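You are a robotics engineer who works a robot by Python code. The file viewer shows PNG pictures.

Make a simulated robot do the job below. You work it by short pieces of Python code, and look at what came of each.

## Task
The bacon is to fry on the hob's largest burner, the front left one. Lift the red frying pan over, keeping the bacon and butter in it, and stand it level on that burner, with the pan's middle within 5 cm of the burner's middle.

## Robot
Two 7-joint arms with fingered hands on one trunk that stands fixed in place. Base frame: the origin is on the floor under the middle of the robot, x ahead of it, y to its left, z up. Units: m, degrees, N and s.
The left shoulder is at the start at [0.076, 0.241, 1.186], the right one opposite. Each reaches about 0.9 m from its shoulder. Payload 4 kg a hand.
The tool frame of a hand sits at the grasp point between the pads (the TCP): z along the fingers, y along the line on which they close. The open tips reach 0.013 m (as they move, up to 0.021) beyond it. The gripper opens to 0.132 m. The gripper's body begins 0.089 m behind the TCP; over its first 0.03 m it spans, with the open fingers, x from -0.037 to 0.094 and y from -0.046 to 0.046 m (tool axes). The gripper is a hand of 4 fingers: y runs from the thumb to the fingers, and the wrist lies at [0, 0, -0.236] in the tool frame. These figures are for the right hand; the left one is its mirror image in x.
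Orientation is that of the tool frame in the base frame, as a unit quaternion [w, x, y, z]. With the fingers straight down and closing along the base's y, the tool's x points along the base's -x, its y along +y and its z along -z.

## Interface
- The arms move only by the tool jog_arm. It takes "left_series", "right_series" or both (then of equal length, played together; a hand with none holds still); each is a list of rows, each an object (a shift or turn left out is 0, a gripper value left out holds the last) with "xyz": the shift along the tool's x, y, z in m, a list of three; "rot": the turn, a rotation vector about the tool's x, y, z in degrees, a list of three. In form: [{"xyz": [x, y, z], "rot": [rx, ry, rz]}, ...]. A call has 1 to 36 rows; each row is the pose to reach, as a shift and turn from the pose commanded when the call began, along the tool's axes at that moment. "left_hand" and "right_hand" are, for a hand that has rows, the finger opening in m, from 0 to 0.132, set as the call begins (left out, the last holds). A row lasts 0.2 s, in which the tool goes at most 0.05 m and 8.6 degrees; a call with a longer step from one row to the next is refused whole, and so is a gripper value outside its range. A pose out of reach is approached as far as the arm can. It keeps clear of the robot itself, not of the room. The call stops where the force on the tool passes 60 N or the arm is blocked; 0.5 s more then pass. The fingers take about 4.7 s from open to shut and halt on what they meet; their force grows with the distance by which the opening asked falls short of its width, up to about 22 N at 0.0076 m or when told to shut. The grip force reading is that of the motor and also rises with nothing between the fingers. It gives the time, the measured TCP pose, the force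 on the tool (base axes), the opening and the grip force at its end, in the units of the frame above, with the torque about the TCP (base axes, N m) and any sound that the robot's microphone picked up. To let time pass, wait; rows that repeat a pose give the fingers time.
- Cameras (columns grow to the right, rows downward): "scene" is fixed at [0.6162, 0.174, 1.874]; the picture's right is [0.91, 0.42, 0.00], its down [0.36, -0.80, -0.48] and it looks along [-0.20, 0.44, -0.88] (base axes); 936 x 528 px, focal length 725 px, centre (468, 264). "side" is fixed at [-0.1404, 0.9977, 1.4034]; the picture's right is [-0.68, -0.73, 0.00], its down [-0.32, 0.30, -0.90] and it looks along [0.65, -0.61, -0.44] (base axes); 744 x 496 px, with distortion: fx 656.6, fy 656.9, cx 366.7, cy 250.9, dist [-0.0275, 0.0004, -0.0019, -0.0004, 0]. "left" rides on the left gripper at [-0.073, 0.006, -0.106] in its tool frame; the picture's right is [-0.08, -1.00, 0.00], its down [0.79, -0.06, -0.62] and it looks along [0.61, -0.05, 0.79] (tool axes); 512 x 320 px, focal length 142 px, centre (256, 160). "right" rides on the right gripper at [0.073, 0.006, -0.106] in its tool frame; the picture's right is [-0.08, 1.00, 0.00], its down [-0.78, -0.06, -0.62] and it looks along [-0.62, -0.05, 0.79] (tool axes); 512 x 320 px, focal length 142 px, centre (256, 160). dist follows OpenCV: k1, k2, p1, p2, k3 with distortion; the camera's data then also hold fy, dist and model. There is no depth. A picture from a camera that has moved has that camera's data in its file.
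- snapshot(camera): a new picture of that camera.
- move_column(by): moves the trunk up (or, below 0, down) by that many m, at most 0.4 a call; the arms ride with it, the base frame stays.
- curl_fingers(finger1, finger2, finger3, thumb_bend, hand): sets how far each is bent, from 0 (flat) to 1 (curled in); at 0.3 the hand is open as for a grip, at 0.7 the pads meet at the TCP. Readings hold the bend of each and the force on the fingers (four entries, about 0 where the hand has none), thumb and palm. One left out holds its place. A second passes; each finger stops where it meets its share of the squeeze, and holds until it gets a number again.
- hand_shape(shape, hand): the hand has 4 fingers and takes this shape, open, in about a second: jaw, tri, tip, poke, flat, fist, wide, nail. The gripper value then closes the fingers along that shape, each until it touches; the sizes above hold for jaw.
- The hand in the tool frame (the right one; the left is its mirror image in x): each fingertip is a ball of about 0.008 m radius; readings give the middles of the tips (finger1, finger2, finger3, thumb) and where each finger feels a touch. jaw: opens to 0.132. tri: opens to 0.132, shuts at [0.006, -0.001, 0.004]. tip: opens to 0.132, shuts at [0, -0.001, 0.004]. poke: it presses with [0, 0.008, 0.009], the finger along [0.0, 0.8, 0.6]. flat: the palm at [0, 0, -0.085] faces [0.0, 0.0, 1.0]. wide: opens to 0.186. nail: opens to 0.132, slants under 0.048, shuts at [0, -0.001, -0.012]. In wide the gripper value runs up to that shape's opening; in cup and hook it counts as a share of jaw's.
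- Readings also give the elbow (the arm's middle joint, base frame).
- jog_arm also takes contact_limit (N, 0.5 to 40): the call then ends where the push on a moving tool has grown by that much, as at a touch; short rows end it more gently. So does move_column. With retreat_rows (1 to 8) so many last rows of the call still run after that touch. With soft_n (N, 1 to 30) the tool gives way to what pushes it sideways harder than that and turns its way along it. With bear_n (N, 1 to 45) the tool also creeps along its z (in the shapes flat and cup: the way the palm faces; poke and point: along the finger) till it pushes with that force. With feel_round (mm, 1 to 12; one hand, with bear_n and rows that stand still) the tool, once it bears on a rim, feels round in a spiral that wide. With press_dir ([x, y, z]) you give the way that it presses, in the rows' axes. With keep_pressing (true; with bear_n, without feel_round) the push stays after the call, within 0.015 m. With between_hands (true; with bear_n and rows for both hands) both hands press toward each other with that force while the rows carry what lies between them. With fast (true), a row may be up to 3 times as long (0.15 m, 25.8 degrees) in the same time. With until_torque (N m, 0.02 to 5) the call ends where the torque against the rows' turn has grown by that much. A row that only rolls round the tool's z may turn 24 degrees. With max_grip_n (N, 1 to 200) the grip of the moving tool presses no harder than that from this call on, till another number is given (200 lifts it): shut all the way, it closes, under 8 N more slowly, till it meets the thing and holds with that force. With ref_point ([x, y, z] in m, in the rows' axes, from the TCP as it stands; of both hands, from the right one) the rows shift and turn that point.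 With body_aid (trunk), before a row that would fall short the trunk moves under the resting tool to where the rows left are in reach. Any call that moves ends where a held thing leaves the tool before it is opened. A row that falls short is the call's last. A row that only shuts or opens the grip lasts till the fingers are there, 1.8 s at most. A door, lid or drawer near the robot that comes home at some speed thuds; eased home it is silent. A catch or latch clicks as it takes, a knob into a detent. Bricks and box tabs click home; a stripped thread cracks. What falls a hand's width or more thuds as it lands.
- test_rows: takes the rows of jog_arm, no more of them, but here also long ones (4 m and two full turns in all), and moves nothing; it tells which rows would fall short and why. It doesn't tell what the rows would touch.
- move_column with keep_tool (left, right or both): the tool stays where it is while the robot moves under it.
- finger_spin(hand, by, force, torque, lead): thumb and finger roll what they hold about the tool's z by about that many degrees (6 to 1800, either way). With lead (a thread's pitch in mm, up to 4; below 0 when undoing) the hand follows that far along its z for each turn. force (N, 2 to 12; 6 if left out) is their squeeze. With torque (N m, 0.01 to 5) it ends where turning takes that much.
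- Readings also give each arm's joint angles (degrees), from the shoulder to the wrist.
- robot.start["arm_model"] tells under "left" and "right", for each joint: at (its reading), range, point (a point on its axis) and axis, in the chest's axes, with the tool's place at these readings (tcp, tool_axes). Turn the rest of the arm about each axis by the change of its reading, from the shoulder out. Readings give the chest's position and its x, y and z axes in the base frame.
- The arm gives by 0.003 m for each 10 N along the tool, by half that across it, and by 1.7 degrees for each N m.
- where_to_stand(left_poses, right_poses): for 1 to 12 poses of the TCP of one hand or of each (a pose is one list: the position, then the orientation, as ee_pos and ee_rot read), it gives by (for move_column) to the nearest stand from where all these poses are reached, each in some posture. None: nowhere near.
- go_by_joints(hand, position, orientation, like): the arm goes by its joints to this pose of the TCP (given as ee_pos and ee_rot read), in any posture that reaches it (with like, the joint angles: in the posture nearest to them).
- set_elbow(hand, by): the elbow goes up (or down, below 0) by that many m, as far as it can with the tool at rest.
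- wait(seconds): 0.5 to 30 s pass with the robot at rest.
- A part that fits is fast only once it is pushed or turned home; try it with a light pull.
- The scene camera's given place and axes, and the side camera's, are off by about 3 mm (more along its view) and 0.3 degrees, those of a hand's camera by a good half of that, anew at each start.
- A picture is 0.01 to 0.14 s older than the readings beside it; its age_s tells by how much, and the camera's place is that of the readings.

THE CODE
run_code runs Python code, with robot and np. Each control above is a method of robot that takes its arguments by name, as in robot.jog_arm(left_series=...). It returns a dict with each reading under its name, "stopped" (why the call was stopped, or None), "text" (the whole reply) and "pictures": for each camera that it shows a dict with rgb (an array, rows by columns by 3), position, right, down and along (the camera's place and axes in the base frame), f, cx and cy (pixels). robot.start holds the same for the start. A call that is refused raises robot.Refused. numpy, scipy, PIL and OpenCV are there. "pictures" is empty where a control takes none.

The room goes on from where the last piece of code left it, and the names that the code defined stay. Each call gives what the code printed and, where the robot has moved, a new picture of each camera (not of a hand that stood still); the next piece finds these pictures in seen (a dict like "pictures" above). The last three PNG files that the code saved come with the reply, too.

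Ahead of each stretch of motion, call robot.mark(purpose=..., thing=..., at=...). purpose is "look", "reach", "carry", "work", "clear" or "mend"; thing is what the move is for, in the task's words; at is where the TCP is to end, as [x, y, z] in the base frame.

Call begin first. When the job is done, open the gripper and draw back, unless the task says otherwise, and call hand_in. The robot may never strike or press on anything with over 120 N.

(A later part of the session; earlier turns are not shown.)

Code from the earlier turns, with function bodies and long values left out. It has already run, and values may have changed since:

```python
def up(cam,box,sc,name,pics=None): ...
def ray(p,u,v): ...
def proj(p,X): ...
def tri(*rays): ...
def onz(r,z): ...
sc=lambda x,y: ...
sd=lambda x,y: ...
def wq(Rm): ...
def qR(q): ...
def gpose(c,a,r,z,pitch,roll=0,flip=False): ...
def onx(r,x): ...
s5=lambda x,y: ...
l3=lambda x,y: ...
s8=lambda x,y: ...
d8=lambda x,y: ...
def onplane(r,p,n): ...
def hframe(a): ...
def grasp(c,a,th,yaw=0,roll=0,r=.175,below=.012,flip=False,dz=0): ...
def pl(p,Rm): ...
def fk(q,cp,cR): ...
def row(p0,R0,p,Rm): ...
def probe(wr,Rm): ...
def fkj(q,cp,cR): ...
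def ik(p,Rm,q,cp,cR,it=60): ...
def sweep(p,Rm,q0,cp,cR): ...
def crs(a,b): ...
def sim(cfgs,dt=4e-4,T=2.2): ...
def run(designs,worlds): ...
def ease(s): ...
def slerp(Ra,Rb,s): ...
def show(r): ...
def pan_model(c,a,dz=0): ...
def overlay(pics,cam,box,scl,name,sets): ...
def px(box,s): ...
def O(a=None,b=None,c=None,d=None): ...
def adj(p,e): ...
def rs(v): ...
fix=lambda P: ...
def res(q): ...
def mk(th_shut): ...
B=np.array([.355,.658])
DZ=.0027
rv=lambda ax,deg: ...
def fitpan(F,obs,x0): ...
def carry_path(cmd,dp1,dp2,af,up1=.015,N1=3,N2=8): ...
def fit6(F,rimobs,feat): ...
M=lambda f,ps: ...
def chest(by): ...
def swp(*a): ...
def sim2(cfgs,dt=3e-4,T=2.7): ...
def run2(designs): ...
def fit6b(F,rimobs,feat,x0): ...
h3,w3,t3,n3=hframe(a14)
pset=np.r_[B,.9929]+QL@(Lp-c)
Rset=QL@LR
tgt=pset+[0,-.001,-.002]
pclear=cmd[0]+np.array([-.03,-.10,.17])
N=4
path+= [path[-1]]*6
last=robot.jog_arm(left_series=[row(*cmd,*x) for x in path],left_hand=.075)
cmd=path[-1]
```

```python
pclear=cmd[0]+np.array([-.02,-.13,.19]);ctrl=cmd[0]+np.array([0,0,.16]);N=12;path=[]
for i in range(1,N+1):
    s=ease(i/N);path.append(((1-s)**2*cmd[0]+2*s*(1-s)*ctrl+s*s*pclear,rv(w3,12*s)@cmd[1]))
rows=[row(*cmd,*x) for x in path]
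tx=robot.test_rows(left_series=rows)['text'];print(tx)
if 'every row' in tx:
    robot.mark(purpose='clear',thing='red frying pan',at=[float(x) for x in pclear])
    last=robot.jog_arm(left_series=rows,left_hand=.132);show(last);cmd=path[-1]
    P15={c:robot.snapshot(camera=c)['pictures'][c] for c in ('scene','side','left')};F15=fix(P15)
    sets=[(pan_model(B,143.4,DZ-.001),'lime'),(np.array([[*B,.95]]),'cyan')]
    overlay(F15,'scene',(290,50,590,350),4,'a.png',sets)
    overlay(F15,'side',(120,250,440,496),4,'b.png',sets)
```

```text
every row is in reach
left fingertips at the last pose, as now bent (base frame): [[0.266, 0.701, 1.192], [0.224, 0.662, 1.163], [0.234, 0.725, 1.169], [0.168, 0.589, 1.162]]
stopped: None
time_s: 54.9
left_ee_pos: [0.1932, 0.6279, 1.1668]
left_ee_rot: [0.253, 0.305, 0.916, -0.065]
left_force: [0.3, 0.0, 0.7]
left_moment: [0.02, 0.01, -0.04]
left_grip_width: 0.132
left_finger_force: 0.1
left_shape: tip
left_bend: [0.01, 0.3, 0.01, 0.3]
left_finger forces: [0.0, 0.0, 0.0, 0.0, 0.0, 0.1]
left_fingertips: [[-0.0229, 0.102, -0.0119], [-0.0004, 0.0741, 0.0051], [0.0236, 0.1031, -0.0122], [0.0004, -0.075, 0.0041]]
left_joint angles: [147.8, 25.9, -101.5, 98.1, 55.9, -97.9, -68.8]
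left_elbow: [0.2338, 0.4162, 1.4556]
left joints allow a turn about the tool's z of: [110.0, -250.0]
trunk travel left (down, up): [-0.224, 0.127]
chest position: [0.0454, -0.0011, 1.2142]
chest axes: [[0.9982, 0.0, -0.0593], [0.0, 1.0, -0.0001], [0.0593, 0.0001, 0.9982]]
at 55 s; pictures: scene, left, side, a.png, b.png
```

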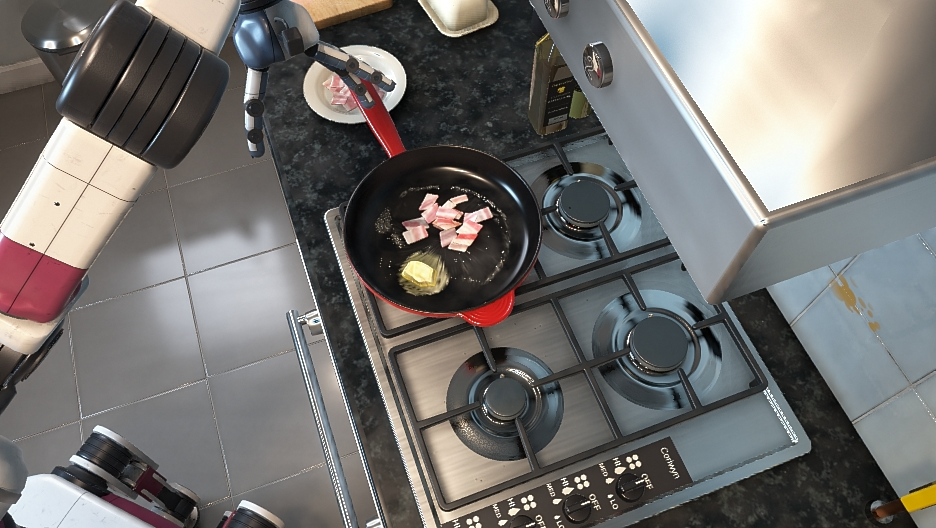

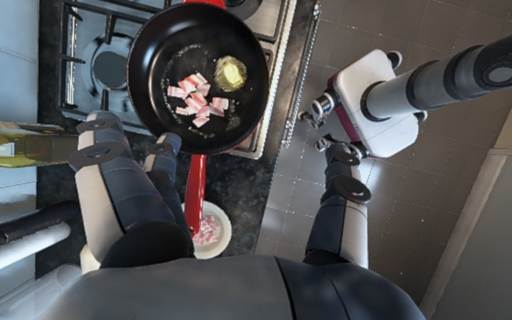

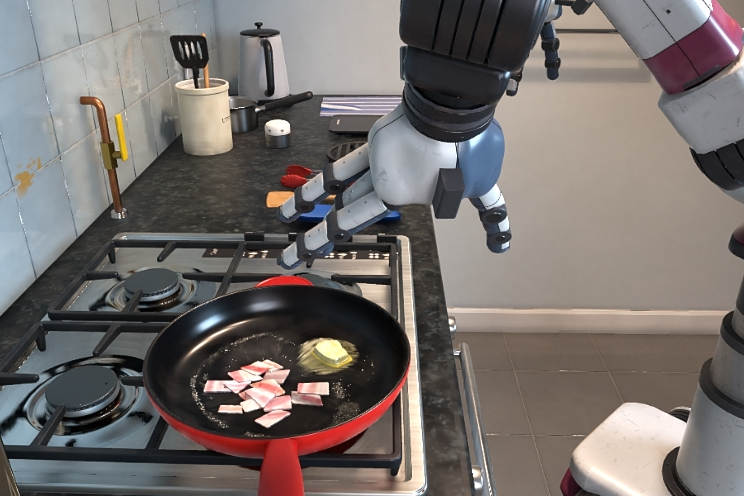

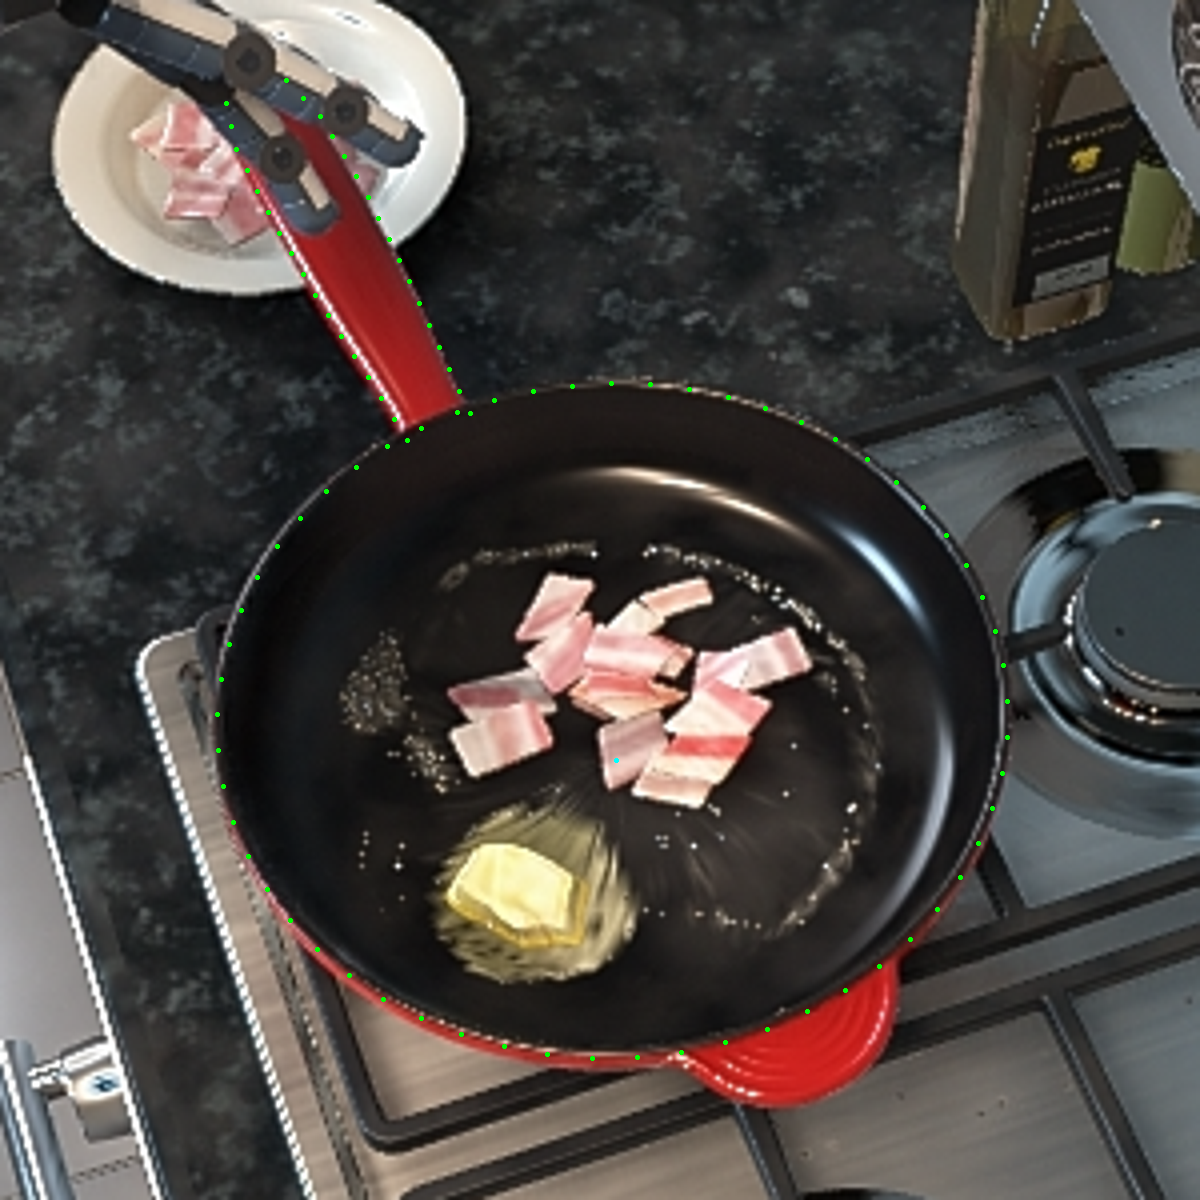

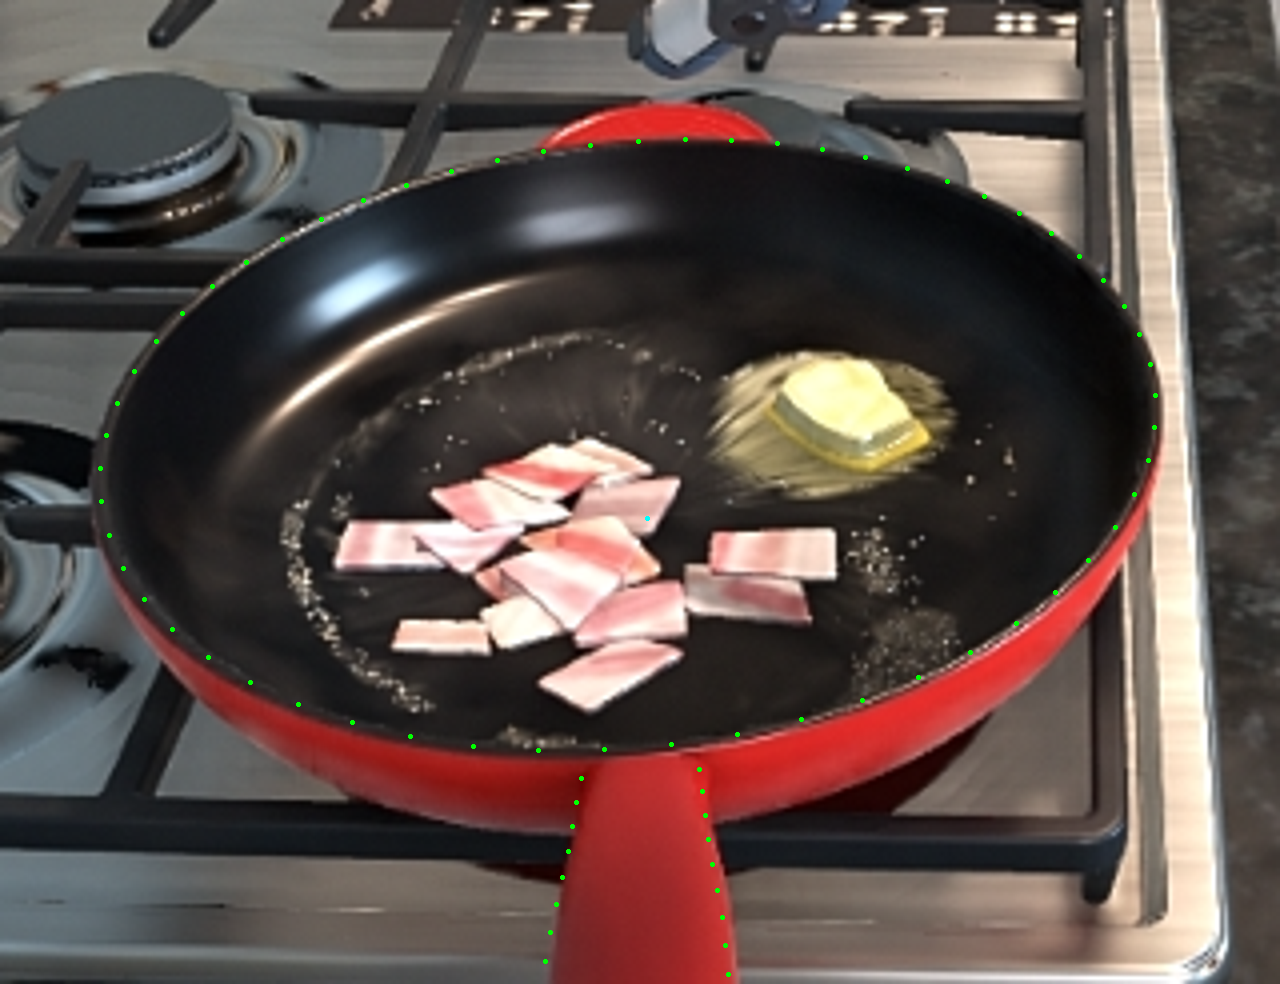

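Request:
hand_in()

```text
Handed in.
```

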